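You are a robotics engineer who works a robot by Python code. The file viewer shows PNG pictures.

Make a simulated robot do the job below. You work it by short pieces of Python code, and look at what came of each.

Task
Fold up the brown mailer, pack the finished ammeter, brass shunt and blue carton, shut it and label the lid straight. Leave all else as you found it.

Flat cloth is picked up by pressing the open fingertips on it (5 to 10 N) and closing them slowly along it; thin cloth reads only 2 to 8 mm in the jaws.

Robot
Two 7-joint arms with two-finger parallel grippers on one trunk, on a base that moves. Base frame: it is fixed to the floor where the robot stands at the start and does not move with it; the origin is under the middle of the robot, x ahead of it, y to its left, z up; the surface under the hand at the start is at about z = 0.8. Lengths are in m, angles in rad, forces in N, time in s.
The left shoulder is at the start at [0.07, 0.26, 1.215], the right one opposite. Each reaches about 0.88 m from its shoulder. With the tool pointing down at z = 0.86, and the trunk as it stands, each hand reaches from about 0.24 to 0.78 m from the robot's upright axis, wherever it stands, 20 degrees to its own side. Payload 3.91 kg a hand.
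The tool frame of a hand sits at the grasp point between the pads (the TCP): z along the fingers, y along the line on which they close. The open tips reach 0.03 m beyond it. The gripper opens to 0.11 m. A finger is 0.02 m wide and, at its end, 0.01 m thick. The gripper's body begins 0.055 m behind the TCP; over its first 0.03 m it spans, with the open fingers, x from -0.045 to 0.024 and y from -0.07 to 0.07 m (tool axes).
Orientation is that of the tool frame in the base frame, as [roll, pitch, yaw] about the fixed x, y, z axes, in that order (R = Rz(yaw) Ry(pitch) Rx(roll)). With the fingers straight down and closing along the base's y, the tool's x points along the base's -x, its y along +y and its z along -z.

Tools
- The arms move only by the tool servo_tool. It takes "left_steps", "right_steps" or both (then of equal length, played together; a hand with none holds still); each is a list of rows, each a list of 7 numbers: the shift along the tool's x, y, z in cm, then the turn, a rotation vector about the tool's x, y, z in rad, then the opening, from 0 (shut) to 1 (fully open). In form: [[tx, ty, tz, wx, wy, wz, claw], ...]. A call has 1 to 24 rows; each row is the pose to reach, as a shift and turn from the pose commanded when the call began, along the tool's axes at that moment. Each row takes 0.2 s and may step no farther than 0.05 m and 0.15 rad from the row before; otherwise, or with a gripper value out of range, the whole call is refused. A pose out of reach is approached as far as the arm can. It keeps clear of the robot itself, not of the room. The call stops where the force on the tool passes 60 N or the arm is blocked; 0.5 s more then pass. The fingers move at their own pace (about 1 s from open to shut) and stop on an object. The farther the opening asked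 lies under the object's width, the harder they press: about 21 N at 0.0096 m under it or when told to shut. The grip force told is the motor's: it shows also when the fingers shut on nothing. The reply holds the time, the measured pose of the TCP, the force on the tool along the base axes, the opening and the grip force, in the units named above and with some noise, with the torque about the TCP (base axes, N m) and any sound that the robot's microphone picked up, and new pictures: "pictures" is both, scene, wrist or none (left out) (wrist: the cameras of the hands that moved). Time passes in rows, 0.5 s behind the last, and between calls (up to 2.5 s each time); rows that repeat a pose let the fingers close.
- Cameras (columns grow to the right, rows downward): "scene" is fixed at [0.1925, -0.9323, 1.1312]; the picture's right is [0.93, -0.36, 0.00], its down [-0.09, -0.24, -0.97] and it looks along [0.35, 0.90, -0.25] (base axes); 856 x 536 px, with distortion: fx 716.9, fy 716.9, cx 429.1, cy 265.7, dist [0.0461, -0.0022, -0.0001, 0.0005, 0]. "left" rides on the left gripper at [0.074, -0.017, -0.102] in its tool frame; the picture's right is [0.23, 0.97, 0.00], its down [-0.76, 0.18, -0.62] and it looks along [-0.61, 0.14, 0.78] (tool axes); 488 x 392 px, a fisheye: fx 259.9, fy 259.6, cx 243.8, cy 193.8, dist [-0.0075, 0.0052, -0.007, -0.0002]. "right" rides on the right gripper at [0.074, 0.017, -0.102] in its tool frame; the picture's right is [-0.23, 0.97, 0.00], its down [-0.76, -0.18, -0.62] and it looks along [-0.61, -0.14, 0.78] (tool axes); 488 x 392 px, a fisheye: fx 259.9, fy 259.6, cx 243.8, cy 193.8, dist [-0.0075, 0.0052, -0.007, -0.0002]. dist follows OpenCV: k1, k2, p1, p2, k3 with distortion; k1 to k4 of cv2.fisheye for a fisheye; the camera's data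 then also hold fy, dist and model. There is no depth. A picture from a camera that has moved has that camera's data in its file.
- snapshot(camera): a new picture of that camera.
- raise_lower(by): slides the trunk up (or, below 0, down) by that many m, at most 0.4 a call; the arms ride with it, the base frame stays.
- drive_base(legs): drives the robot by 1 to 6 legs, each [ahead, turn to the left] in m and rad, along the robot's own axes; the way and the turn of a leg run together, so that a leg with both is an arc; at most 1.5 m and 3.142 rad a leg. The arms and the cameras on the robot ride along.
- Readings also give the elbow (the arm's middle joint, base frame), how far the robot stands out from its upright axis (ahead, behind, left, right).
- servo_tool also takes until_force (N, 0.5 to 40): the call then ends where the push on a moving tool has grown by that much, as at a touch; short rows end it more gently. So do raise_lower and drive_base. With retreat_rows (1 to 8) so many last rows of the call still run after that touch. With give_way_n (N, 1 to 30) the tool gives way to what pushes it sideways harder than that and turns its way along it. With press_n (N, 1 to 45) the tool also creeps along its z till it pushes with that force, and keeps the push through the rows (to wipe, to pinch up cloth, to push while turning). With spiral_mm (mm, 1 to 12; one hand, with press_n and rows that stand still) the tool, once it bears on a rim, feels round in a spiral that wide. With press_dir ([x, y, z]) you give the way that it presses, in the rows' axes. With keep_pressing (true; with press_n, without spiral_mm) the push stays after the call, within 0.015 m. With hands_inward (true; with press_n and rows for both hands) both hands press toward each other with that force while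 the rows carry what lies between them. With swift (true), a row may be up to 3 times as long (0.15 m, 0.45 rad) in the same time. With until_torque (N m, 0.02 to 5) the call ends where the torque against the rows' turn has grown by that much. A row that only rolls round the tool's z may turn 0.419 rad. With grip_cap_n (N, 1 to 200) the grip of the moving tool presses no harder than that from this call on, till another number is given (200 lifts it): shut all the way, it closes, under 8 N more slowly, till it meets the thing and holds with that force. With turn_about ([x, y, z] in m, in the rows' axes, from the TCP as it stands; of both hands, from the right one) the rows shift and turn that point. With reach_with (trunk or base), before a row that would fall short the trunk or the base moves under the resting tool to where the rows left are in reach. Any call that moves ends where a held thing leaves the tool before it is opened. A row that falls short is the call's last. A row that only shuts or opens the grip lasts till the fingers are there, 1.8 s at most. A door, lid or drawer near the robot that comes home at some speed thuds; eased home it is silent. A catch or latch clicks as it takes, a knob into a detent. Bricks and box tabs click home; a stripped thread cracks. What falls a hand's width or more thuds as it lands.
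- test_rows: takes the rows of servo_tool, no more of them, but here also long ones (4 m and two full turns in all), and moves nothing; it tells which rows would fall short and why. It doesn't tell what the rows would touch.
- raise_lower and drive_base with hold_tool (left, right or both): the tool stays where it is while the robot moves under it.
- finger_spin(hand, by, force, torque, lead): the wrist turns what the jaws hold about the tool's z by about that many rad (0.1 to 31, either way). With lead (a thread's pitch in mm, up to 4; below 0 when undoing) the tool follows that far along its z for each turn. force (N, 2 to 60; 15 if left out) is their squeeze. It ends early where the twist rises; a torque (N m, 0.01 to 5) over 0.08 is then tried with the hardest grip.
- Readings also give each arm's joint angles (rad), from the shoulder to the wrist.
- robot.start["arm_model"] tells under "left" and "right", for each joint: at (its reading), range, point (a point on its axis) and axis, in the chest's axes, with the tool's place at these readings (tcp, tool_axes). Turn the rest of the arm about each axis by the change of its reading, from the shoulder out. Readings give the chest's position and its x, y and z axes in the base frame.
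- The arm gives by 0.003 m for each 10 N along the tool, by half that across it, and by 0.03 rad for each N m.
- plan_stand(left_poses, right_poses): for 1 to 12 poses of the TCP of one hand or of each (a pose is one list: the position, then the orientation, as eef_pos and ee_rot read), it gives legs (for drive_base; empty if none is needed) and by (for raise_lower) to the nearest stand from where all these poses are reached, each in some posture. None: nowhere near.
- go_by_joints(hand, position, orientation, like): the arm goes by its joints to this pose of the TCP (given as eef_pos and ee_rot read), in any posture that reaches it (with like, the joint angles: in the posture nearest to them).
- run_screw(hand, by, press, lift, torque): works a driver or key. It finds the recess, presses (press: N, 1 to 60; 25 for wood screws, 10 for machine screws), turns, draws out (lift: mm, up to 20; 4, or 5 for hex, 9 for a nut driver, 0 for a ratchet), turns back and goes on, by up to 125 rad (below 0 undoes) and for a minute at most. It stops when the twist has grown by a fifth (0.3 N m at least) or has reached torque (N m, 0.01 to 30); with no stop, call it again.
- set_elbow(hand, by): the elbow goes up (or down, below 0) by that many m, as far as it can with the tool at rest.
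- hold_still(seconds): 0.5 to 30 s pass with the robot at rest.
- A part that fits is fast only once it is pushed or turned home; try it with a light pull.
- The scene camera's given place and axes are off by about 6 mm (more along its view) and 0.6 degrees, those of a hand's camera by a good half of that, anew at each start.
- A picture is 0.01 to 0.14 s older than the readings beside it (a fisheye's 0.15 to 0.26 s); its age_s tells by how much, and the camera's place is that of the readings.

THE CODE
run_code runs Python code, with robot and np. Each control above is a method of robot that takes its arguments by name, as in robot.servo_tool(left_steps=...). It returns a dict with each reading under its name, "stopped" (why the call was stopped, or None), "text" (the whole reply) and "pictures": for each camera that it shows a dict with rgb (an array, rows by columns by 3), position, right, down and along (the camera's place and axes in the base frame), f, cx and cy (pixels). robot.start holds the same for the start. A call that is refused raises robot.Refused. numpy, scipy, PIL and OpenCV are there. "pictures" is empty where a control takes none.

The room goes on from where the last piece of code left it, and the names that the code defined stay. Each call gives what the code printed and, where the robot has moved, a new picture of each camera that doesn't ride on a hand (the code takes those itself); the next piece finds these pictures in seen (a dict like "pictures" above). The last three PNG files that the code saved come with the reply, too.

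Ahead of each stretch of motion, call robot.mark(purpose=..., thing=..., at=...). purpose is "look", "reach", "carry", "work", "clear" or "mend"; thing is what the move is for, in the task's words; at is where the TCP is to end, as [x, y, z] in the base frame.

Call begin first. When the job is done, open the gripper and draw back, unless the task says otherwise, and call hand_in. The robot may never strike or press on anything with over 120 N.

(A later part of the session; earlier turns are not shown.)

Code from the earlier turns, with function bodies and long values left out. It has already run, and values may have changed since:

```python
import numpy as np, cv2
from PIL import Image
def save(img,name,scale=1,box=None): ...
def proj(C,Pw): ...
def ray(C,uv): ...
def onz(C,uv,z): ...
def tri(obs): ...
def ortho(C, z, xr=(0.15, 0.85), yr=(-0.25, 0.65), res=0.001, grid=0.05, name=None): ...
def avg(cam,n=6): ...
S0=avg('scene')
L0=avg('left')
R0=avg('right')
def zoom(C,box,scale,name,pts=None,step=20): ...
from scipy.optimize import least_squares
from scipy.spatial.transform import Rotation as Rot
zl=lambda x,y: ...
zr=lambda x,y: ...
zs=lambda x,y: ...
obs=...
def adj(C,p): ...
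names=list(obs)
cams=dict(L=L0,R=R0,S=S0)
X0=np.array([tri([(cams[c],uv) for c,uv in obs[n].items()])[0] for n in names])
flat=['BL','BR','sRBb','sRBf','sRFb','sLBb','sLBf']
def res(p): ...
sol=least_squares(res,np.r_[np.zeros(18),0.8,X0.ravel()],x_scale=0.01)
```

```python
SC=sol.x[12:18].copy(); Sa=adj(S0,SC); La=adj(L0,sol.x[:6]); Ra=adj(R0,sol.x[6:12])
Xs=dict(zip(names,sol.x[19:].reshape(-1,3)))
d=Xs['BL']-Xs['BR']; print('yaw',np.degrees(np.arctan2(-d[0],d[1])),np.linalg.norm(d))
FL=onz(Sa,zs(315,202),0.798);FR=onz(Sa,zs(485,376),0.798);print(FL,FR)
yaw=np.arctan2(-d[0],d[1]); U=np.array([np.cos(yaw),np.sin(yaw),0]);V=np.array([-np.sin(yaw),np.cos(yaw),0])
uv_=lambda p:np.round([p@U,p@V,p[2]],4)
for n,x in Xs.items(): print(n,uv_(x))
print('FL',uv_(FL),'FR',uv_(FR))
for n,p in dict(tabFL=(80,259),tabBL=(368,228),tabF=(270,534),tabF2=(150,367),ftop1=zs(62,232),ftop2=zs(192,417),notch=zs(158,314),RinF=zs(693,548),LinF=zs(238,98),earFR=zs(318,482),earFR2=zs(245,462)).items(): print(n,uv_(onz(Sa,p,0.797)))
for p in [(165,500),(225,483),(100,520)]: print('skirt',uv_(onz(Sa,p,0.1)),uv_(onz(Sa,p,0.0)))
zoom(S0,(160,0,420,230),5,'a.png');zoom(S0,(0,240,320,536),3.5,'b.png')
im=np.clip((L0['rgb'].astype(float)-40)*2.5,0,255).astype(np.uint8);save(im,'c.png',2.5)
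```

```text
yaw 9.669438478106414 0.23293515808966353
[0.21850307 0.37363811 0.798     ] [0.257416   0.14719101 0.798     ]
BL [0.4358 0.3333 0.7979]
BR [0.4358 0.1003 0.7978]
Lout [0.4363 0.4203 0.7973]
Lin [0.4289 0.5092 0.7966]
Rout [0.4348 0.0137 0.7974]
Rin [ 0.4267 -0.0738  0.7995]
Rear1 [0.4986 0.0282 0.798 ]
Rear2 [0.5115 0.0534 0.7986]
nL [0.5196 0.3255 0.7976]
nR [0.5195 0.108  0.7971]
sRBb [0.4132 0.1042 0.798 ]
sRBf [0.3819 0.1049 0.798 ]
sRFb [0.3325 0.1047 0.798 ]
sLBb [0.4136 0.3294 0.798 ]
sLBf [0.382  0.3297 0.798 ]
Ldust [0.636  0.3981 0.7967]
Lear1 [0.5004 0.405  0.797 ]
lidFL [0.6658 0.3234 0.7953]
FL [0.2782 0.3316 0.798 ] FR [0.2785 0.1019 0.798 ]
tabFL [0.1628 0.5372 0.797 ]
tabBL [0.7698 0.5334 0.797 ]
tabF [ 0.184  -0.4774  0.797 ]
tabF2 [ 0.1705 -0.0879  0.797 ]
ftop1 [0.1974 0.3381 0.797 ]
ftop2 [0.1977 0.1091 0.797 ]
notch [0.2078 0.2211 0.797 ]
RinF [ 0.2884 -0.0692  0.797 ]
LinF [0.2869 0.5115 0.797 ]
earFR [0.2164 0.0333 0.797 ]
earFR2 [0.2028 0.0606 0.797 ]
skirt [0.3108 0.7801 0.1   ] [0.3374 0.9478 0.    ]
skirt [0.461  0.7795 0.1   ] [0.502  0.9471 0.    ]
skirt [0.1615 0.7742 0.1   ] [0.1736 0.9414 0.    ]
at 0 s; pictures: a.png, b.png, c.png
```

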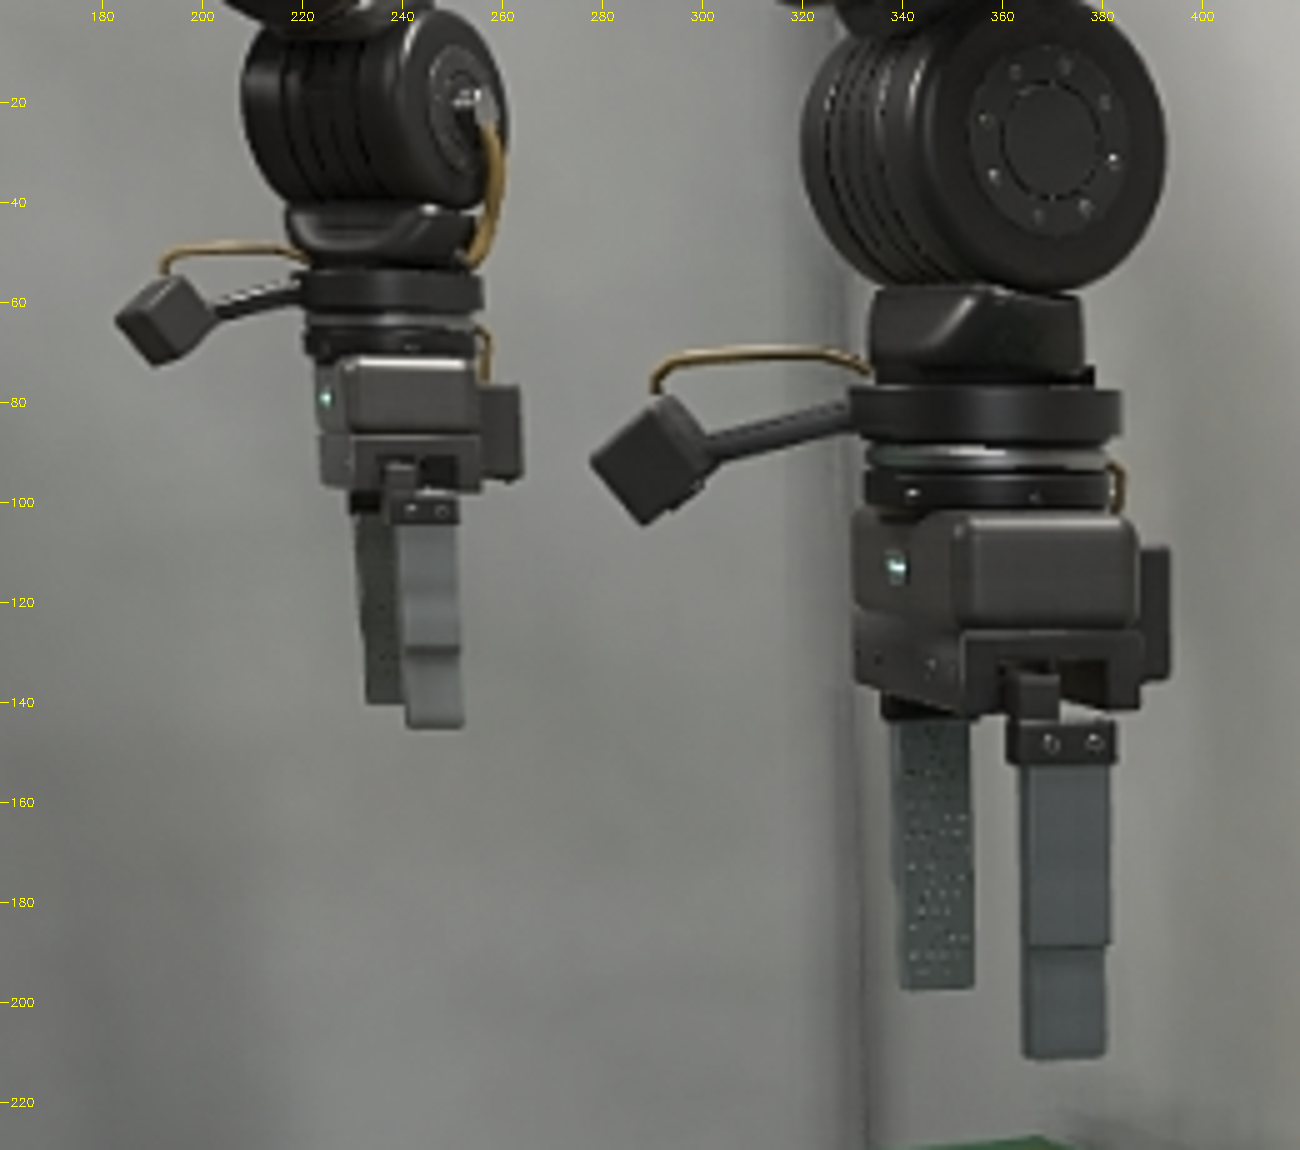

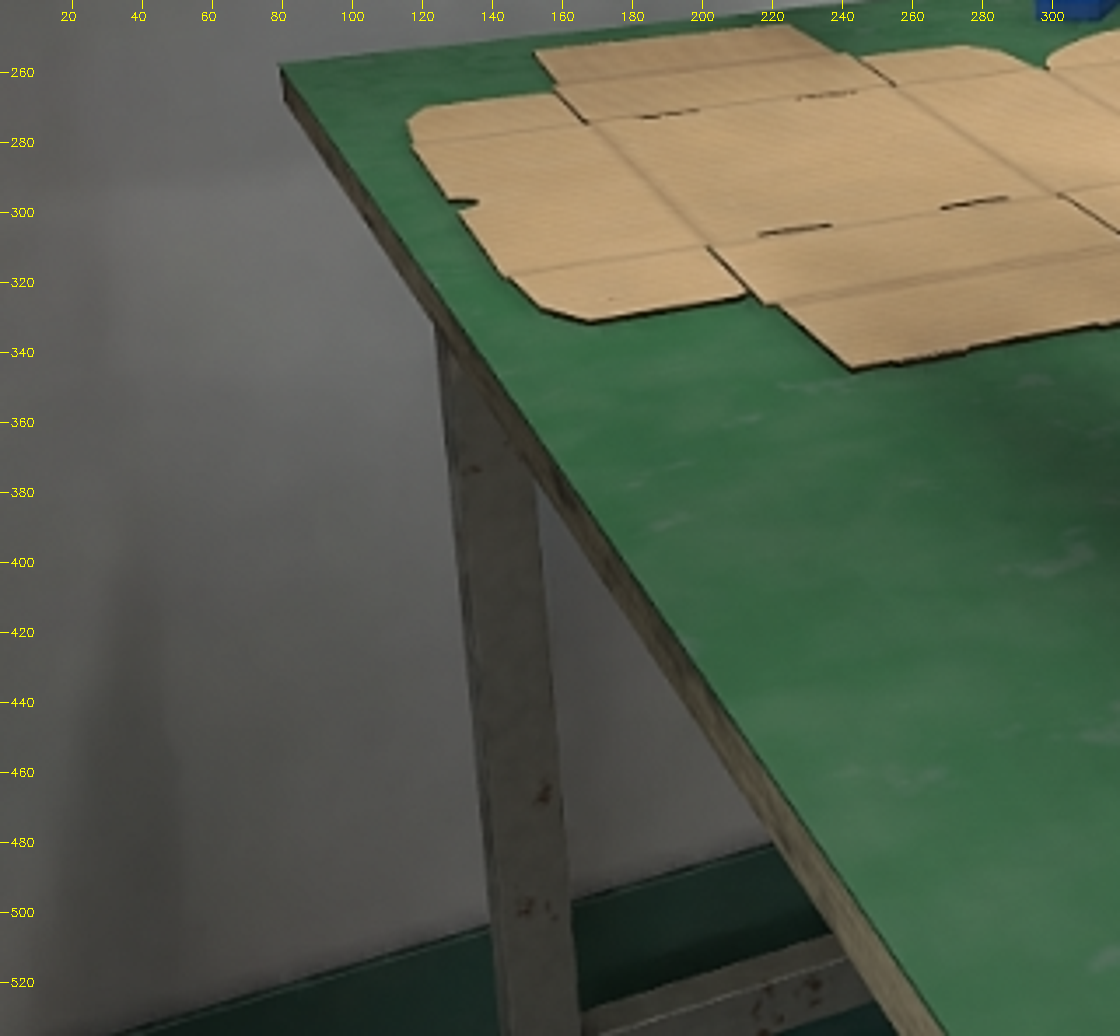

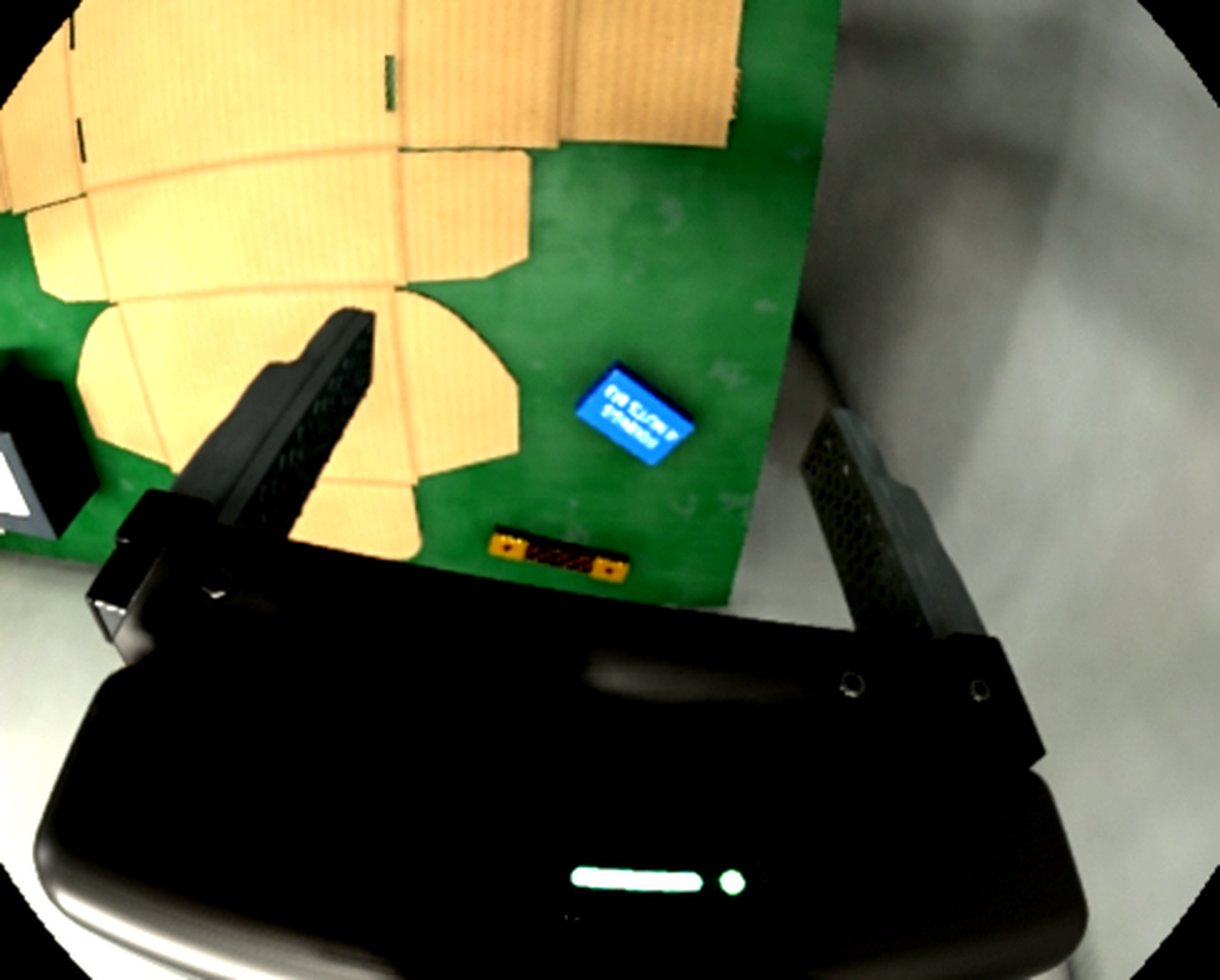

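```python
def hline(C,p):
    d=ray(C,p);return C['position'][:2],d[:2]/np.linalg.norm(d[:2])
for pl in [(803/2.5,325/2.5),(825/2.5,372/2.5)]:
    o1,d1=hline(Sa,(332.5,200));o2,d2=hline(La,pl)
    t=np.linalg.solve(np.c_[d1,-d2],o2-o1);p=o1+t[0]*d1;print(uv_(np.r_[p,0]))
AM=robot.start['arm_model']
def fk(h,q):
    m=AM[h];Rm=np.eye(3);t=np.zeros(3);pts=[];axs=[]
    for i in range(7):
        p=np.array(m['point'][i]);a=np.array(m['axis'][i]);a=a/np.linalg.norm(a)
        pts.append(Rm@p+t);axs.append(Rm@a)
        Ri=Rot.from_rotvec(a*(q[i]-m['at'][i])).as_matrix()
        t=Rm@(p-Ri@p)+t;Rm=Rm@Ri
    return Rm@np.array(m['tcp'])+t,Rm@np.array(m['tool_axes']).T,np.array(pts),np.array(axs)
for h in('left','right'):
    p,Rm,pts,axs=fk(h,np.zeros(7));print(h,p.round(3),Rm.round(2),pts.round(3),axs.round(2),sep='\n')
print(robot.start['text'])
import inspect
print([m for m in dir(robot) if not m.startswith('_')])
```

```text
[0.798  0.7997 0.    ]
[0.7909 0.7833 0.    ]
left
[ 0.07   0.26  -0.878]
[[-1. -0.  0.]
 [-0.  1.  0.]
 [-0.  0. -1.]]
[[ 0.07   0.188  0.   ]
 [ 0.07   0.26   0.   ]
 [ 0.07   0.26  -0.113]
 [ 0.101  0.26  -0.378]
 [ 0.07   0.26  -0.61 ]
 [ 0.07   0.26  -0.688]
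 [ 0.07   0.26  -0.743]]
[[ 0. -1. -0.]
 [ 1.  0.  0.]
 [-0. -0.  1.]
 [ 0. -1. -0.]
 [ 1.  0.  0.]
 [ 0. -1. -0.]
 [-0. -0.  1.]]
right
[ 0.07  -0.26  -0.878]
[[-1.  0.  0.]
 [ 0.  1.  0.]
 [-0.  0. -1.]]
[[ 0.07  -0.188  0.   ]
 [ 0.07  -0.26  -0.   ]
 [ 0.07  -0.26  -0.114]
 [ 0.101 -0.26  -0.378]
 [ 0.07  -0.26  -0.611]
 [ 0.07  -0.26  -0.688]
 [ 0.07  -0.26  -0.743]]
[[ 0. -1. -0.]
 [-1.  0. -0.]
 [ 0.  0. -1.]
 [-0. -1. -0.]
 [-1.  0. -0.]
 [-0. -1. -0.]
 [ 0.  0. -1.]]
clock: 0.0
left_eef_pos: [0.3755, 0.5187, 1.0471]
left_ee_rot: [-3.141, 0.0, -3.142]
left_wrist_force: [-0.6, -1.0, 0.9]
left_moment: [-0.02, -0.01, 0.02]
left_width: 0.1097
left_gripper_force: 0.1
left_joint angles: [-0.286, 2.234, -0.042, 2.08, -0.923, 0.37, 2.292]
left_elbow: [0.1651, 0.5609, 1.4291]
right_eef_pos: [0.4579, -0.0074, 1.0065]
right_ee_rot: [-3.141, -0.001, 3.14]
right_wrist_force: [0.2, 0.2, 0.0]
right_moment: [-0.01, -0.01, 0.02]
right_width: 0.1099
right_gripper_force: 0.0
right_joint angles: [1.874, 0.026, -1.785, 1.778, -1.307, 0.255, -2.958]
right_elbow: [0.433, -0.2388, 1.322]
trunk travel left (down, up): [-0.725, 0.215]
robot x, y, heading: [0.0016, -0.0028, -0.003]
stands out: [0.502, 0.284, 0.641, 0.323]
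chest position: [-0.0003, -0.0001, 1.2168]
chest axes: [[1.0, 0.0, -0.0002], [0.0, 1.0, -0.0002], [0.0002, 0.0002, 1.0]]
['Refused', 'start']
at 0 s; pictures: none, as the robot has not moved
```

```python
ZT=0.795
BO=0.357*U+0.2168*V+np.array([0,0,ZT]); BR_=np.c_[U,V,[0,0,1]]
def W(p): return BO+BR_@np.asarray(p,float)
def B(p): return BR_.T@(np.asarray(p,float)-BO)
def rot(ax,deg): 
    ax={'a':[1,0,0],'b':[0,1,0],'c':[0,0,1]}.get(ax,ax) if isinstance(ax,str) else ax
    ax=np.array(ax,float);return Rot.from_rotvec(ax/np.linalg.norm(ax)*np.radians(deg)).as_matrix()
D0=np.array([[-1,0,0],[0,1,0],[0,0,-1.]]).T   # fingers down, camera toward the robot (box axes)
def chestT(stand):
    u,v,hd,dz=stand; return u*U+v*V+np.array([0,0,1.215+dz]), rot('c',np.degrees(yaw)+hd)
def ik(h,p,Rm,ch,q0,wq=0.02,qref=None):
    cp,cR=ch; pl=cR.T@(p-cp);Rl=cR.T@Rm
    rg=np.array(AM[h]['range']); lo,hi=rg[:,0]+0.03,rg[:,1]-0.03
    q=np.clip(np.array(q0,float),lo,hi); qref=q.copy() if qref is None else np.array(qref)
    for it in range(80):
        pp,RR,pts,axs=fk(h,q)
        e=np.r_[pl-pp,0.3*Rot.from_matrix(Rl@RR.T).as_rotvec()]
        J=np.r_[np.cross(axs,pp-pts).T,0.3*axs.T]
        free=np.ones(7,bool)
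        for _ in range(3):
            Jf=J*free; Ji=Jf.T@np.linalg.inv(Jf@Jf.T+1e-4*np.eye(6))
            dq=Ji@e+(np.eye(7)-Ji@Jf)@((qref-q)*free)*(0.2 if it<50 else 0)
            hit=((q+dq<lo)&(q<=lo+1e-9))|((q+dq>hi)&(q>=hi-1e-9))
            if not (hit&free).any():break
            free&=~hit
        dq*=min(1,0.3/(np.abs(dq).max()+1e-9)); q=np.clip(q+dq,lo,hi)
        if it>50 and np.linalg.norm(e)<1e-5:break
    pp,RR,pts,axs=fk(h,q)
    return q,np.linalg.norm(e),cp+cR@pts[3]
QN=[0.2,0.35,-0.3,1.6,0,-1.5,-0.5]
def tipTCP(tip,Rm,y=0): return np.array(tip)-Rm@np.array([0,y,0.03])
keys=[]
Rm=rot('b',-20)@D0; keys.append(('right','holdback',tipTCP([-0.03,-0.02,0],Rm),Rm))
Rm=rot('a',-4)@D0; keys.append(('left','dust0',tipTCP([0.26,0.181,0],Rm,0.04),Rm))
for ph,be in((10,55),(45,70),(90,70),(120,70)):
    Rm=rot('b',-ph)@rot('a',-be)@D0; keys.append(('left','dust%d'%ph,np.array([0.078,0,0])+rot('b',-ph)@np.array([0.18,0.16,0]),Rm))
Rm=rot('c',-90)@D0; keys.append(('left','front0',np.array([-0.12,0.06,0.03]),Rm)); keys.append(('left','front1',np.array([-0.02,0.06,0.07]),Rm))
Rm=rot('a',20)@D0; keys.append(('right','hold2',tipTCP([0,-0.06,0],Rm),Rm))
keys.append(('left','side0',np.array([0,0.25,0.03]),D0)); keys.append(('left','side1',np.array([0,0.15,0.1]),rot('a',-40)@D0));keys.append(('left','side2',np.array([0,0.09,0.19]),D0));keys.append(('left','side3',np.array([0,0.115,0.05]),D0))
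keys.append(('right','side0',np.array([0,-0.25,0.03]),D0));keys.append(('right','side2',np.array([0,-0.09,0.19]),D0))
for stand in[(-0.05,0.17,5,0.08),(-0.05,0.10,10,0.08),(0,0,20,0.08)]:
    print(stand)
    for h,n,p,Rm in keys:
        q,e,el=ik(h,W(p),BR_@Rm,chestT(stand),QN)
        print(' ',h[0],n,'err %.3f'%e,q.round(2),uv_(el).round(2))
```

```text
(-0.05, 0.17, 5, 0.08)
  r holdback err 0.000 [ 0.36  0.16 -1.28  1.89  0.25 -1.78  1.12] [ 0.19 -0.1   0.94]
  l dust0 err 0.000 [ 0.92 -0.18 -0.03  0.49  0.12 -1.41 -0.04] [0.32 0.39 1.09]
  l dust10 err 0.014 [ 0.95 -0.09  1.07  0.38 -0.   -1.51 -0.69] [0.31 0.46 1.09]
  l dust45 err 0.008 [ 0.96 -0.34  1.44  1.02  0.   -1.98 -1.35] [0.31 0.36 1.09]
  l dust90 err 0.142 [ 0.96 -0.37  1.7   1.06  0.12 -1.98 -2.34] [0.3  0.35 1.08]
  l dust120 err 0.000 [ 0.06  0.66 -0.36  1.71 -0.79  0.7  -0.1 ] [0.02 0.66 0.99]
  l front0 err 0.004 [-0.08  0.07 -0.67  2.09  0.   -1.98 -0.99] [-0.01  0.44  0.92]
  l front1 err 0.029 [ 0.06 -0.13 -0.39  1.92 -0.23 -1.98 -1.05] [0.05 0.38 0.92]
  r hold2 err 0.000 [ 0.01 -0.24 -0.29  1.87  0.4  -1.83 -0.01] [0.07 0.02 0.93]
  l side0 err 0.000 [ 0.09  0.02 -0.03  1.89  0.06 -1.98 -0.11] [0.06 0.45 0.92]
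  l side1 err 0.081 [ 0.11 -0.37  0.18  1.89  0.54 -1.98 -0.69] [0.08 0.31 0.95]
  l side2 err 0.122 [ 0.07  0.04 -0.5   2.13  0.14 -1.98  0.31] [0.05 0.44 0.92]
  l side3 err 0.014 [ 0.13  0.01 -0.45  1.89  0.16 -1.98  0.22] [0.07 0.43 0.92]
  r side0 err 0.004 [-0.03  0.   -0.07  2.01  0.   -1.98  0.16] [ 0.06 -0.08  0.92]
  r side2 err 0.122 [ 0.08  0.06 -0.59  2.14  0.18 -1.98  0.56] [ 0.1  -0.08  0.92]
(-0.05, 0.1, 10, 0.08)
  r holdback err 0.000 [ 0.43  0.05 -1.35  1.76  0.37 -1.8   1.15] [ 0.22 -0.11  0.95]
  l dust0 err 0.010 [ 0.97 -0.15 -0.02  0.42  0.   -1.38 -0.04] [0.3  0.37 1.11]
  l dust10 err 0.046 [ 1.03  0.03  1.04  0.11 -0.   -1.43 -0.71] [0.29 0.46 1.11]
  l dust45 err 0.000 [ 0.99 -0.21  1.39  0.78  0.01 -1.95 -1.35] [0.29 0.38 1.09]
  l dust90 err 0.134 [ 1.01 -0.37  1.78  1.09 -0.21 -1.98 -2.05] [0.29 0.31 1.09]
  l dust120 err 0.000 [ 0.21  0.67 -0.38  1.51 -1.01  0.83 -0.21] [0.02 0.61 1.  ]
  l front0 err 0.004 [-0.11  0.06 -0.51  2.12  0.   -1.98 -1.24] [-0.04  0.37  0.92]
  l front1 err 0.030 [ 0.12  0.02 -0.51  1.93  0.17 -1.98 -1.39] [0.05 0.37 0.92]
  r hold2 err 0.000 [ 0.03 -0.24 -0.39  1.82  0.44 -1.77  0.14] [ 0.08 -0.04  0.93]
  l side0 err 0.000 [ 0.18  0.09 -0.06  1.77  0.25 -1.96 -0.37] [0.06 0.42 0.93]
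  l side1 err 0.094 [ 0.27 -0.37  0.4   1.71  0.33 -1.98 -0.73] [0.12 0.27 0.96]
  l side2 err 0.120 [ 0.08  0.03 -0.39  2.1   0.12 -1.98  0.13] [0.03 0.38 0.92]
  l side3 err 0.012 [ 0.15  0.01 -0.35  1.85  0.15 -1.98  0.03] [0.06 0.38 0.93]
  r side0 err 0.004 [-0.04  0.01 -0.19  2.03  0.   -1.98  0.36] [ 0.08 -0.14  0.92]
  r side2 err 0.119 [ 0.15  0.02 -0.67  2.06  0.2  -1.98  0.7 ] [ 0.14 -0.12  0.92]
(0, 0, 20, 0.08)
  r holdback err 0.000 [ 0.48 -0.08 -1.46  1.61  0.48 -1.86  1.32] [ 0.3  -0.1   0.96]
  l dust0 err 0.014 [ 0.95 -0.17 -0.03  0.45  0.   -1.41 -0.2 ] [0.3  0.32 1.1 ]
  l dust10 err 0.070 [ 1.04  0.    0.97  0.12 -0.   -1.54 -0.77] [0.28 0.41 1.12]
  l dust45 err 0.002 [ 1.05  0.04  1.31  0.18 -0.   -1.76 -1.35] [0.27 0.43 1.12]
  l dust90 err 0.075 [ 0.88  0.13  1.93  0.06 -1.07 -1.98 -1.18] [0.21 0.44 1.05]
  l dust120 err 0.130 [ 0.8   0.2   1.72  0.06 -0.12 -1.98 -2.68] [0.18 0.45 1.04]
  l front0 err 0.003 [-0.17  0.06 -0.31  2.16  0.   -1.98 -1.6 ] [-0.06  0.27  0.92]
  l front1 err 0.032 [ 0.03 -0.08 -0.22  1.97 -0.17 -1.98 -1.54] [0.03 0.25 0.92]
  r hold2 err 0.000 [ 0.01 -0.19 -0.61  1.83  0.53 -1.68  0.43] [ 0.15 -0.13  0.93]
  l side0 err 0.000 [ 0.26  0.07  0.04  1.66  0.18 -1.92 -0.58] [0.08 0.34 0.94]
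  l side1 err 0.119 [ 0.3  -0.37  0.61  1.66 -0.08 -1.98 -0.68] [0.14 0.2  0.96]
  l side2 err 0.116 [ 0.08  0.01 -0.29  2.11  0.07 -1.98 -0.12] [0.03 0.28 0.92]
  l side3 err 0.012 [ 0.15  0.02 -0.26  1.85  0.15 -1.98 -0.23] [0.06 0.3  0.93]
  r side0 err 0.004 [-0.13  0.05 -0.4   2.12  0.   -1.98  0.75] [ 0.14 -0.24  0.92]
  r side2 err 0.116 [ 0.17 -0.01 -0.8   2.05  0.22 -1.98  0.99] [ 0.23 -0.17  0.93]
at 0 s; pictures: none, as the robot has not moved
```

```python
def fk0(h,q):
    # fast closed chain, zero pose, mirrored for the right arm
    s=1 if h=='left' else -1
    P0=np.array([[.07,.188*s,0],[.07,.26*s,0],[.07,.26*s,-.113],[.101,.26*s,-.378],[.07,.26*s,-.61],[.07,.26*s,-.688],[.07,.26*s,-.743]])
    A0=np.array([[0,-1,0],[s,0,0],[0,0,s],[0,-1,0],[s,0,0],[0,-1,0],[0,0,s]],float)
    Rm=np.eye(3);t=np.zeros(3);pts=np.zeros((7,3));axs=np.zeros((7,3))
    for i in range(7):
        p=P0[i];a=A0[i];pts[i]=Rm@p+t;axs[i]=Rm@a
        c,sn=np.cos(q[i]),np.sin(q[i]);K=np.array([[0,-a[2],a[1]],[a[2],0,-a[0]],[-a[1],a[0],0]])
        Ri=np.eye(3)+sn*K+(1-c)*K@K
        t=Rm@(p-Ri@p)+t;Rm=Rm@Ri
    return Rm@np.array([.07,.26*s,-.878])+t,Rm@D0,pts,axs
def wrap(x): return (x+np.pi)%(2*np.pi)-np.pi
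def Ry(t): c,s=np.cos(t),np.sin(t);return np.array([[c,0,s],[0,1,0],[-s,0,c]])
def Rx(t): c,s=np.cos(t),np.sin(t);return np.array([[1,0,0],[0,c,-s],[0,s,c]])
def Rz(t): c,s=np.cos(t),np.sin(t);return np.array([[c,-s,0],[s,c,0],[0,0,1]])
RG=np.array(AM['left']['range'])
def ik_all(h,p,Rm,ch,n=120):
    # all postures, found from the tool backward with joint 7 as the free parameter
    cp,cR=ch; pl=cR.T@(p-cp);Rl=cR.T@Rm@D0.T
    if h=='right':
        M=np.diag([1,-1,1.]);pl=M@pl;Rl=M@Rl@M
    S=np.array([.07,.26,0]);w6=pl+Rl@np.array([0,0,.19]);out=[]
    for q7 in np.linspace(-3,3,n):
        R6=Rl@Rz(-q7); s=R6.T@(S-w6)   # shoulder in link 6
        # shoulder must lie on the plane that joint 5 can turn into y=0 : any q6; solve by distance & elbow plane
        for q6 in q6roots(s):
            s5=Ry(-q6)@s-np.array([0,0,.078])
            for q5 in (np.arctan2(s5[1],s5[2]),np.arctan2(-s5[1],-s5[2])):
                pass
    return out
def ik_sw(h,p,Rm,ch,sws=np.radians(np.arange(-20,171,10))):
    # swivel 0 = elbow straight down, 90 = out to its own side
    cp,cR=ch; pl=cR.T@(p-cp);Rl=cR.T@Rm@D0.T
    M=np.diag([1,-1,1.]) if h=='right' else np.eye(3)
    pl=M@pl;Rl=M@Rl@M
    S=np.array([.07,.26,0]);w6=pl+Rl@np.array([0,0,.19]);zt=Rl[:,2];out=[]
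    l1=np.hypot(.031,.378);l2=np.hypot(.031,.232);o1=np.arctan2(.031,.378);o2=np.arctan2(.031,.232)
    for sw in sws:
        d6=w6-S;w5=w6-0.078*d6/np.linalg.norm(d6);ok=False;q5=0
        for it in range(40):
            d=w5-S;D=np.linalg.norm(d);n=d/D
            Dc=min(max(D,abs(l1-l2)+1e-4),l1+l2-1e-5)
            e1=np.array([0,0,-1.])+np.array([-0.3,0,0]);e1-=n*(e1@n);e1/=np.linalg.norm(e1);e2=np.cross(n,e1)
            e=np.cos(sw)*e1+np.sin(sw)*e2
            al=np.arccos((l1*l1+Dc*Dc-l2*l2)/(2*l1*Dc));El=S+l1*(np.cos(al)*n+np.sin(al)*e)
            q4=np.pi-np.arccos((l1*l1+l2*l2-Dc*Dc)/(2*l1*l2))+o1+o2
            ua=(El-S)/l1; ya=np.cross(n,e); ya/=np.linalg.norm(ya)
            v0=np.array([.031,0,-.378])/l1
            R3=np.c_[ua,ya,np.cross(ua,ya)]@np.c_[v0,[0,1,0],np.cross(v0,[0,1,0])].T
            R4=R3@Ry(-q4); z=R4.T@zt
            sg=1 if z[2]>=0 else -1
            q5=np.arctan2(-z[1]*sg,z[2]*sg); q6=np.arctan2(-z[0],sg*np.hypot(z[1],z[2]))
            w5n=w6-R4@Rx(q5)@np.array([0,0,-.078])
            if np.linalg.norm(w5n-w5)<2e-4: ok=D<l1+l2;break
            w5=0.5*w5+0.5*w5n
        if not ok: out.append(None);continue
        R7=(R4@Rx(q5)@Ry(-q6)).T@Rl;q7=np.arctan2(R7[1,0],R7[0,0])
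        best=None
        for sg in(1,-1):
            c2=sg*np.hypot(R3[0,2],R3[2,2]);q2=np.arctan2(-R3[1,2],c2);q1=np.arctan2(-R3[0,2]*sg,R3[2,2]*sg)
            Rr=(Ry(-q1)@Rx(q2)).T@R3;q3=np.arctan2(Rr[1,0],Rr[0,0])
            q=np.array([q1,q2,q3,q4,q5,q6,q7]);m=np.minimum(q-RG[:,0],RG[:,1]-q).min()
            if best is None or m>best[1]:best=(q,m,cp+cR@M@El)
        out.append(best)
    return out
st0=(0,0,-np.degrees(yaw),0)
o=ik_sw('left',np.array([0.3755,0.5187,1.0471]),D0,chestT(st0))
for x in o[::2]:
    if x: print(x[0].round(2),round(x[1],2),x[2].round(2),fk0('left',x[0])[0].round(3))
def scan(stand,keys):
    print(stand)
    for h,n,p,Rm in keys:
        o=ik_sw(h,W(p),BR_@Rm,chestT(stand))
        s=''.join(' ' if x is None else ('.' if x[1]<0.02 else ('w' if x[2]@V>0.69 or x[2][2]<0.9 else ('o' if x[1]<0.15 else '#'))) for x in o)
        print('  %s %-9s |%s|'%(h[0],n,s))
for stand in[(-0.05,0.17,5,0.08),(-0.05,0.17,5,0.2),(-0.05,0.08,12,0.15),(0,0,20,0.1)]: scan(stand,keys)
```

```text
[ 0.66  0.36  0.66  2.1  -0.17 -2.82 -0.67] -0.82 [0.3  0.41 0.96] [ 0.376  0.519 -0.168]
[ 0.53  0.55  0.45  2.1   0.2  -2.83 -0.74] -0.82 [0.25 0.47 0.96] [ 0.376  0.519 -0.168]
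[ 0.43  0.76  0.24  2.09  0.56 -2.84 -0.8 ] -0.84 [0.21 0.53 0.98] [ 0.376  0.519 -0.168]
[ 0.4   0.98  0.    2.08  0.92 -2.88 -0.85] -0.87 [0.18 0.57 1.03] [ 0.376  0.519 -0.168]
[ 0.49  1.2  -0.35  2.06  1.27 -2.93 -0.9 ] -0.93 [0.16 0.61 1.1 ] [ 0.376  0.519 -0.168]
[-0.33  2.03  0.24  2.06 -1.25  0.32  2.24] 0.22 [0.16 0.6  1.37] [ 0.376  0.519 -0.168]
[-0.29  2.26 -0.07  2.08 -0.89  0.38  2.29] 0.31 [0.17 0.55 1.43] [ 0.376  0.519 -0.168]
[-0.34  2.48 -0.3   2.09 -0.52  0.41  2.35] 0.09 [0.19 0.5  1.48] [ 0.376  0.519 -0.168]
[ 2.7   0.46  2.62  2.1  -0.15  0.43  2.41] -0.06 [0.24 0.44 1.5 ] [ 0.376  0.519 -0.168]
(-0.05, 0.17, 5, 0.08)
  r holdback  |  o#######o. o#oo...|
  l dust0     |  #                .|
  l dust10    |                    |
  l dust45    |      o#########o...|
  l dust90    |.  .#####wwwwwwww...|
  l dust120   |.  .o####wwwwwwww...|
  l front0    |........... o###o...|
  l front1    |.......... .o####o..|
  r hold2     |o##oo. .o###oo......|
  l side0     |.ooo..... .o####....|
  l side1     |.....  .#wwwwwwo....|
  l side2     |...............ooo..|
  l side3     |.......... .o.......|
  r side0     |......... .ooo......|
  r side2     |.............o####o.|
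(-0.05, 0.17, 5, 0.2)
  r holdback  |.o#########o..oo....|
  l dust0     |                    |
  l dust10    |                    |
  l dust45    |                    |
  l dust90    |   .o############.. |
  l dust120   |..   .o#########.  .|
  l front0    |  .##   .o#####o....|
  l front1    | #####  ..o#####o...|
  r hold2     |o##############o....|
  l side0     |..#...oo########o...|
  l side1     |...  .o#########o...|
  l side2     |.......... .........|
  l side3     |  ##   .oo#####oo...|
  r side0     |  ##  ..o#######o...|
  r side2     |.......... ..ooo#o..|
(-0.05, 0.08, 12, 0.15)
  r holdback  |...... ....o#oo.....|
  l dust0     |                    |
  l dust10    |                    |
  l dust45    |                    |
  l dust90    |..   .o##########.  |
  l dust120   |....   o#######o  ..|
  l front0    |#######o  .o####o...|
  l front1    |ooooooo.  .o####o...|
  r hold2     |.#oooo######oo......|
  l side0     |####o  .oo######o...|
  l side1     |.....  .o#######....|
  l side2     |............ooo.....|
  l side3     |o####oo  .o#####o...|
  r side0     |######o  .oo........|
  r side2     |........... .####oo.|
(0, 0, 20, 0.1)
  r holdback  |.  o#####o  ........|
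  l dust0     |                    |
  l dust10    |                    |
  l dust45    |                    |
  l dust90    |....   .########o   |
  l dust120   |......  .######. ...|
  l front0    |oooooooo.. .o###o...|
  l front1    |.......... .o###o...|
  r hold2     |o #o  .oo....o##o...|
  l side0     |oooooo.  .o#####....|
  l side1     |......  .o#####o....|
  l side2     |........... o##oo...|
  l side3     |.oooo.... .o####o...|
  r side0     |oooooooo.. .o###o...|
  r side2     |.............o####o.|
at 0 s; pictures: none, as the robot has not moved
```

```python
last=dict(robot.start)
def upd(r):
    global last
    for k,v in r.items():
        if k!='pictures': last[k]=v
    return r
def pose(h):
    return B(last[h+'_eef_pos']), BR_.T@Rot.from_euler('xyz',last[h+'_ee_rot']).as_matrix()
claw={'left':1.0,'right':1.0}
def rel(h,poses,start=None):
    p0,R0_=start if start else pose(h)
    return [[*(100*R0_.T@(np.array(p)-p0)),*Rot.from_matrix(R0_.T@Rm).as_rotvec(),float(np.clip(g,0,1))] for p,Rm,g in poses]
def test(h,poses):
    r=robot.test_rows(**{h+'_steps':[[float(x) for x in row] for row in rel(h,poses)]}); print(r['text']); return r
def tipP(tip,Rm,y=0,x=0): return np.array(tip,float)-Rm@np.array([x,y,0.03])
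Rm=rot('a',-4)@D0
ps=[(tipP([0.26,0.183,0.05],Rm,0.04),Rm,0.7),(tipP([0.26,0.183,0],Rm,0.04),Rm,0.7)]
for ph,be in((0,30),(10,55),(25,65),(45,70),(70,70),(90,70),(120,70)):
    Rm=rot('b',-ph)@rot('a',-be)@D0; ps.append((np.array([0.078,0,0])+rot('b',-ph)@np.array([0.18,0.165,0.03]),Rm,0.2))
test('left',ps)
Rm=rot('b',-20)@D0
test('right',[(tipP([-0.03,-0.02,0.08],Rm),Rm,1),(tipP([-0.03,-0.02,0],Rm),Rm,1)])
Rm=rot('c',-90)@D0
test('left',[([-0.1,0.06,0.15],rot('c',-45)@D0,1),([-0.12,0.06,0.03],Rm,1),([-0.02,0.06,0.07],Rm,1)])
```

```text
left hand would fall short: row 2, 3, 4, 5, 6, 7 (row 2: joint 1, 2 at its end (1 is at the shoulder); short by 0.041 m and 0.0 rad; another posture of the arm reaches the last pose; with reach_with the robot looks for a place from which the rows are in reach)
right hand would fall short: row 1, 2 (row 1: joint 2, 5 at its end (1 is at the shoulder); short by 0.144 m and 0.175 rad; no clear posture reaches the last pose from here; it does with the tool turned by [0.489, 0.087, 0.175] rad about the base axes; with reach_with the robot looks for a place from which the rows are in reach)
left hand would fall short: row 1, 2, 3 (row 1: joint 2, 4 at its end (1 is at the shoulder); short by 0.151 m and 0.332 rad; the last pose is in reach with the trunk moved by 0.05 m; with reach_with the robot looks for a place from which the rows are in reach)
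at 0 s; pictures: scene
```

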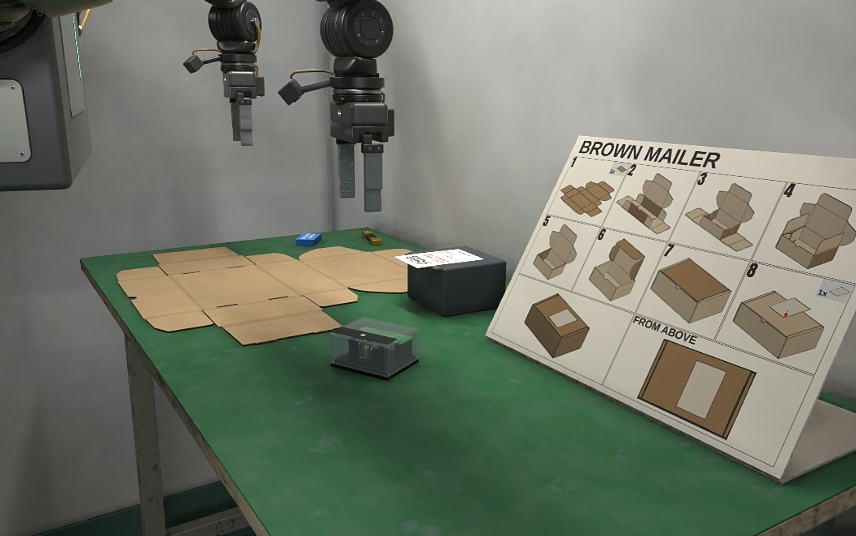

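```python
def ik_q5(h,p,Rm,ch,q5s=np.linspace(-1.44,1.44,49)):
    cp,cR=ch; M=np.diag([1,-1,1.]) if h=='right' else np.eye(3)
    pl=M@cR.T@(p-cp);Rl=M@cR.T@Rm@D0.T@M
    S=np.array([.07,.26,0]);zt=Rl[:,2];d=pl+0.19*zt-S;D=np.linalg.norm(d);n=d/D;out=[]
    u=np.array([.031,0,-.378])
    for q5 in q5s:
        f=np.array([-.031,0,-.232])+Rx(q5)@np.array([0,0,-.078])
        A=u[0]*f[0]+u[2]*f[2];Bq=u[2]*f[0]-u[0]*f[2];Cq=(D*D-u@u-f@f)/2
        if abs(Cq)>np.hypot(A,Bq):continue
        q4=np.arctan2(Bq,A)+np.arccos(Cq/np.hypot(A,Bq))
        m=(u+Ry(-q4)@f)/D; R45=Ry(-q4)@Rx(q5); y6=R45[:,1]
        ax=np.cross(m,n);Ra_=Rot.from_rotvec(ax/np.linalg.norm(ax)*np.arccos(np.clip(m@n,-1,1))).as_matrix()
        y=Ra_@y6;yp=y-n*(y@n);A2=yp@zt;B2=np.cross(n,yp)@zt;C2=-(y@n)*(n@zt)
        if abs(C2)>np.hypot(A2,B2):continue
        for s1 in(1,-1):
            ps=np.arctan2(B2,A2)+s1*np.arccos(C2/np.hypot(A2,B2))
            R3=Rot.from_rotvec(n*ps).as_matrix()@Ra_
            z=(R3@R45).T@zt;q6=np.arctan2(-z[0],z[2]);R7=(R3@R45@Ry(-q6)).T@Rl;q7=np.arctan2(R7[1,0],R7[0,0])
            for sg in(1,-1):
                q2=np.arctan2(-R3[1,2],sg*np.hypot(R3[0,2],R3[2,2]));q1=np.arctan2(-R3[0,2]*sg,R3[2,2]*sg)
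                Rr=(Ry(-q1)@Rx(q2)).T@R3;q3=np.arctan2(Rr[1,0],Rr[0,0])
                q=np.array([q1,q2,q3,q4,q5,q6,q7]);mg=np.minimum(q-RG[:,0],RG[:,1]-q).min()
                if mg>0: out.append((q,mg,cp+cR@M@(S+R3@u)))
    return out
def best(h,p,Rm,ch,cond=None):
    o=[x for x in ik_q5(h,W(p),BR_@Rm,ch) if x[2]@V<0.68 and x[2][2]>0.92 and x[0][1]<1.45 and (cond is None or cond(x[0]))]
    return max(o,key=lambda x:x[1]) if o else None
o=ik_q5('right',np.array([0.4579,-0.0074,1.0065]),D0,chestT(st0));print(len(o),[ (x[0].round(2),fk0('right',x[0])[0].round(3)) for x in o[:2]])
hi=lambda q:q[5]>-0.6; lo=lambda q:q[5]<=-0.6
def scan(stand,keys,verbose=True):
    print(stand)
    for h,n,p,Rm in keys:
        s=''
        for c in(hi,lo):
            x=best(h,p,Rm,chestT(stand),c); s+=' | '+('%.2f %s ev%.2f'%(x[1],np.array2string(x[0],precision=1,floatmode='fixed',sign=' '),x[2]@V) if x else '-'*48)
        print('  %s %-8s'%(h[0],n),s)
for stand in[(-0.03,0.17,3,0.05),(-0.03,0.17,3,0.2),(0,0,15,0.1)]: scan(stand,keys)
```

```text
21 [(array([ 1.8 ,  0.04, -1.67,  1.75, -1.44,  0.2 , -2.99]), array([ 0.458, -0.007, -0.209])), (array([ 1.83,  0.03, -1.72,  1.76, -1.38,  0.23, -2.98]), array([ 0.458, -0.007, -0.209]))]
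(-0.03, 0.17, 3, 0.05)
  r holdback  | 0.09 [ 1.4 -0.3 -2.2  1.9 -1.3 -0.6 -2.4] ev0.07 | 0.12 [ 0.4  0.1 -1.4  2.0  0.3 -1.9  1.1] ev-0.10
  l dust0     | 0.41 [ 1.4  0.0 -2.2  0.6 -1.0  0.4  2.3] ev0.43 | 0.38 [ 0.9 -0.0 -0.1  0.6 -1.1 -1.4  1.1] ev0.44
  l dust10    | 0.66 [ 1.2  0.4 -1.9  0.7 -0.4  0.9  2.2] ev0.57 | 0.36 [ 0.9 -0.0  1.1  0.5 -0.8 -1.6  0.0] ev0.46
  l dust45    | 1.14 [ 1.0  0.7 -1.4  1.3 -0.3  0.7  1.6] ev0.68 | ------------------------------------------------
  l dust90    | 0.69 [ 0.2  0.7 -0.3  1.8 -0.8  0.4  0.6] ev0.68 | ------------------------------------------------
  l dust120   | 0.63 [-0.1  0.7 -0.2  1.9 -0.8  0.6 -0.0] ev0.67 | ------------------------------------------------
  l front0    | 0.29 [ 1.4 -0.0 -2.2  2.2 -1.1 -0.5  2.1] ev0.43 | ------------------------------------------------
  l front1    | 0.40 [ 1.6  0.1 -2.2  2.1 -1.0 -0.2  1.8] ev0.46 | ------------------------------------------------
  r hold2     | 0.09 [ 0.9  0.4 -1.4  1.9 -1.3 -0.6  2.9] ev-0.18 | ------------------------------------------------
  l side0     | 0.26 [ 1.3  0.7 -1.9  2.0 -1.2 -0.4  2.7] ev0.68 | ------------------------------------------------
  l side1     | 0.07 [ 1.7 -0.2  2.5  2.0  1.4 -0.1  2.9] ev0.40 | ------------------------------------------------
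  l side2     | 0.17 [ 2.1  0.1 -2.4  2.2 -0.7  0.0 -2.8] ev0.45 | ------------------------------------------------
  l side3     | 0.01 [ 1.7  0.1 -2.6  2.0 -0.6 -0.2 -3.0] ev0.46 | ------------------------------------------------
  r side0     | ------------------------------------------------ | ------------------------------------------------
  r side2     | 0.36 [ 1.9  0.1 -2.1  2.2 -1.0  0.0 -2.6] ev-0.06 | ------------------------------------------------
(-0.03, 0.17, 3, 0.2)
  r holdback  | ------------------------------------------------ | 0.54 [ 0.4  0.1 -1.4  1.5 -0.2 -1.4  1.6] ev-0.10
  l dust0     | ------------------------------------------------ | ------------------------------------------------
  l dust10    | ------------------------------------------------ | ------------------------------------------------
  l dust45    | 0.59 [ 0.9  0.4 -1.6  0.6  0.0  1.1  1.6] ev0.57 | 0.36 [ 0.8 -0.0  1.6  0.4 -0.6 -1.6 -1.0] ev0.46
  l dust90    | 1.14 [ 0.4  0.7 -1.0  1.4 -0.2  0.8  0.6] ev0.68 | ------------------------------------------------
  l dust120   | 1.00 [ 0.2  0.7 -0.9  1.3 -0.4  1.0 -0.2] ev0.66 | ------------------------------------------------
  l front0    | 0.13 [ 1.1 -0.0 -2.4  1.8 -0.8 -0.6  1.7] ev0.43 | 0.44 [ 1.0  0.2 -2.1  1.7 -1.0 -0.7  1.5] ev0.48
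  l front1    | 0.45 [ 1.2  0.2 -2.1  1.6 -1.0 -0.4  1.4] ev0.48 | 0.28 [ 0.0 -0.0 -0.5  1.7  0.0 -1.7 -1.1] ev0.42
  r hold2     | 0.63 [ 0.7  0.3 -1.5  1.5 -0.8 -0.5  2.4] ev-0.17 | 0.51 [ 0.6  0.3 -1.2  1.4 -1.0 -0.6  2.2] ev-0.17
  l side0     | 0.59 [ 1.0  0.6 -2.0  1.6 -0.8 -0.4  2.4] ev0.64 | 0.41 [-2.3e-02  5.6e-03 -7.2e-05  1.6e+00  1.8e-01 -1.6e+00 -2.3e-01] ev0.44
  l side1     | 0.57 [ 0.6  0.7 -1.1  1.6 -0.9 -0.1  2.0] ev0.68 | ------------------------------------------------
  l side2     | 0.04 [ 1.7  0.0 -2.5  2.0 -0.7 -0.2 -3.0] ev0.44 | ------------------------------------------------
  l side3     | 0.33 [ 1.0  0.3 -1.8  1.5 -1.1 -0.6  2.6] ev0.55 | 0.34 [ 0.0 -0.0 -0.4  1.7  0.0 -1.7  0.3] ev0.42
  r side0     | 0.44 [ 0.9  0.6 -1.7  1.6 -1.0 -0.6  2.6] ev-0.25 | 0.40 [-0.1  0.0 -0.1  1.7  0.0 -1.6  0.2] ev-0.09
  r side2     | 0.20 [ 1.6 -0.0 -2.3  1.9 -0.8 -0.2 -2.8] ev-0.03 | ------------------------------------------------
(0, 0, 15, 0.1)
  r holdback  | ------------------------------------------------ | 0.25 [ 0.4 -0.1 -1.3  1.5  0.0 -1.8  1.6] ev-0.11
  l dust0     | ------------------------------------------------ | ------------------------------------------------
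  l dust10    | ------------------------------------------------ | ------------------------------------------------
  l dust45    | 0.42 [ 1.1  0.4 -1.8  0.5  0.0  1.4  1.7] ev0.47 | 0.19 [ 1.0  0.1  1.5  0.3 -0.4 -1.8 -1.0] ev0.42
  l dust90    | 0.96 [ 0.7  0.9 -1.1  1.3 -0.5  1.1  0.6] ev0.58 | ------------------------------------------------
  l dust120   | 0.78 [ 0.4  0.9 -0.9  1.3 -0.7  1.2 -0.1] ev0.57 | ------------------------------------------------
  l front0    | ------------------------------------------------ | 0.37 [ 1.2  0.5 -2.1  2.1 -1.1 -0.6  1.3] ev0.50
  l front1    | 0.41 [ 1.4  0.4 -2.2  2.0 -1.0 -0.3  1.3] ev0.48 | ------------------------------------------------
  r hold2     | 0.20 [ 1.4 -0.1 -2.4  1.7 -0.5 -0.4 -2.8] ev-0.08 | 0.14 [ 0.0 -0.3 -0.6  1.7  0.6 -1.6  0.3] ev-0.11
  l side0     | 0.51 [ 1.3  0.8 -2.0  1.6 -1.0 -0.2  2.1] ev0.58 | 0.13 [ 0.2  0.0  0.2  1.7  0.0 -1.9 -0.5] ev0.32
  l side1     | 0.69 [ 1.2  0.9 -1.8  1.7 -0.8  0.4  2.0] ev0.60 | ------------------------------------------------
  l side2     | 0.13 [ 1.6  0.5 -1.9  2.1 -1.3 -0.1  2.9] ev0.52 | ------------------------------------------------
  l side3     | 0.43 [ 1.4  0.5 -2.1  1.8 -1.0 -0.3  2.6] ev0.52 | 0.03 [ 0.1 -0.0 -0.1  1.9  0.0 -2.0 -0.2] ev0.28
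  r side0     | 0.29 [ 1.4  0.2 -2.3  2.0 -1.0 -0.5 -2.7] ev-0.18 | 0.08 [-0.1  0.0 -0.5  2.0  0.0 -1.9  0.7] ev-0.23
  r side2     | 0.26 [ 1.7 -0.1 -1.9  1.9 -1.2 -0.0 -2.5] ev-0.06 | ------------------------------------------------
at 0 s; pictures: none, as the robot has not moved
```

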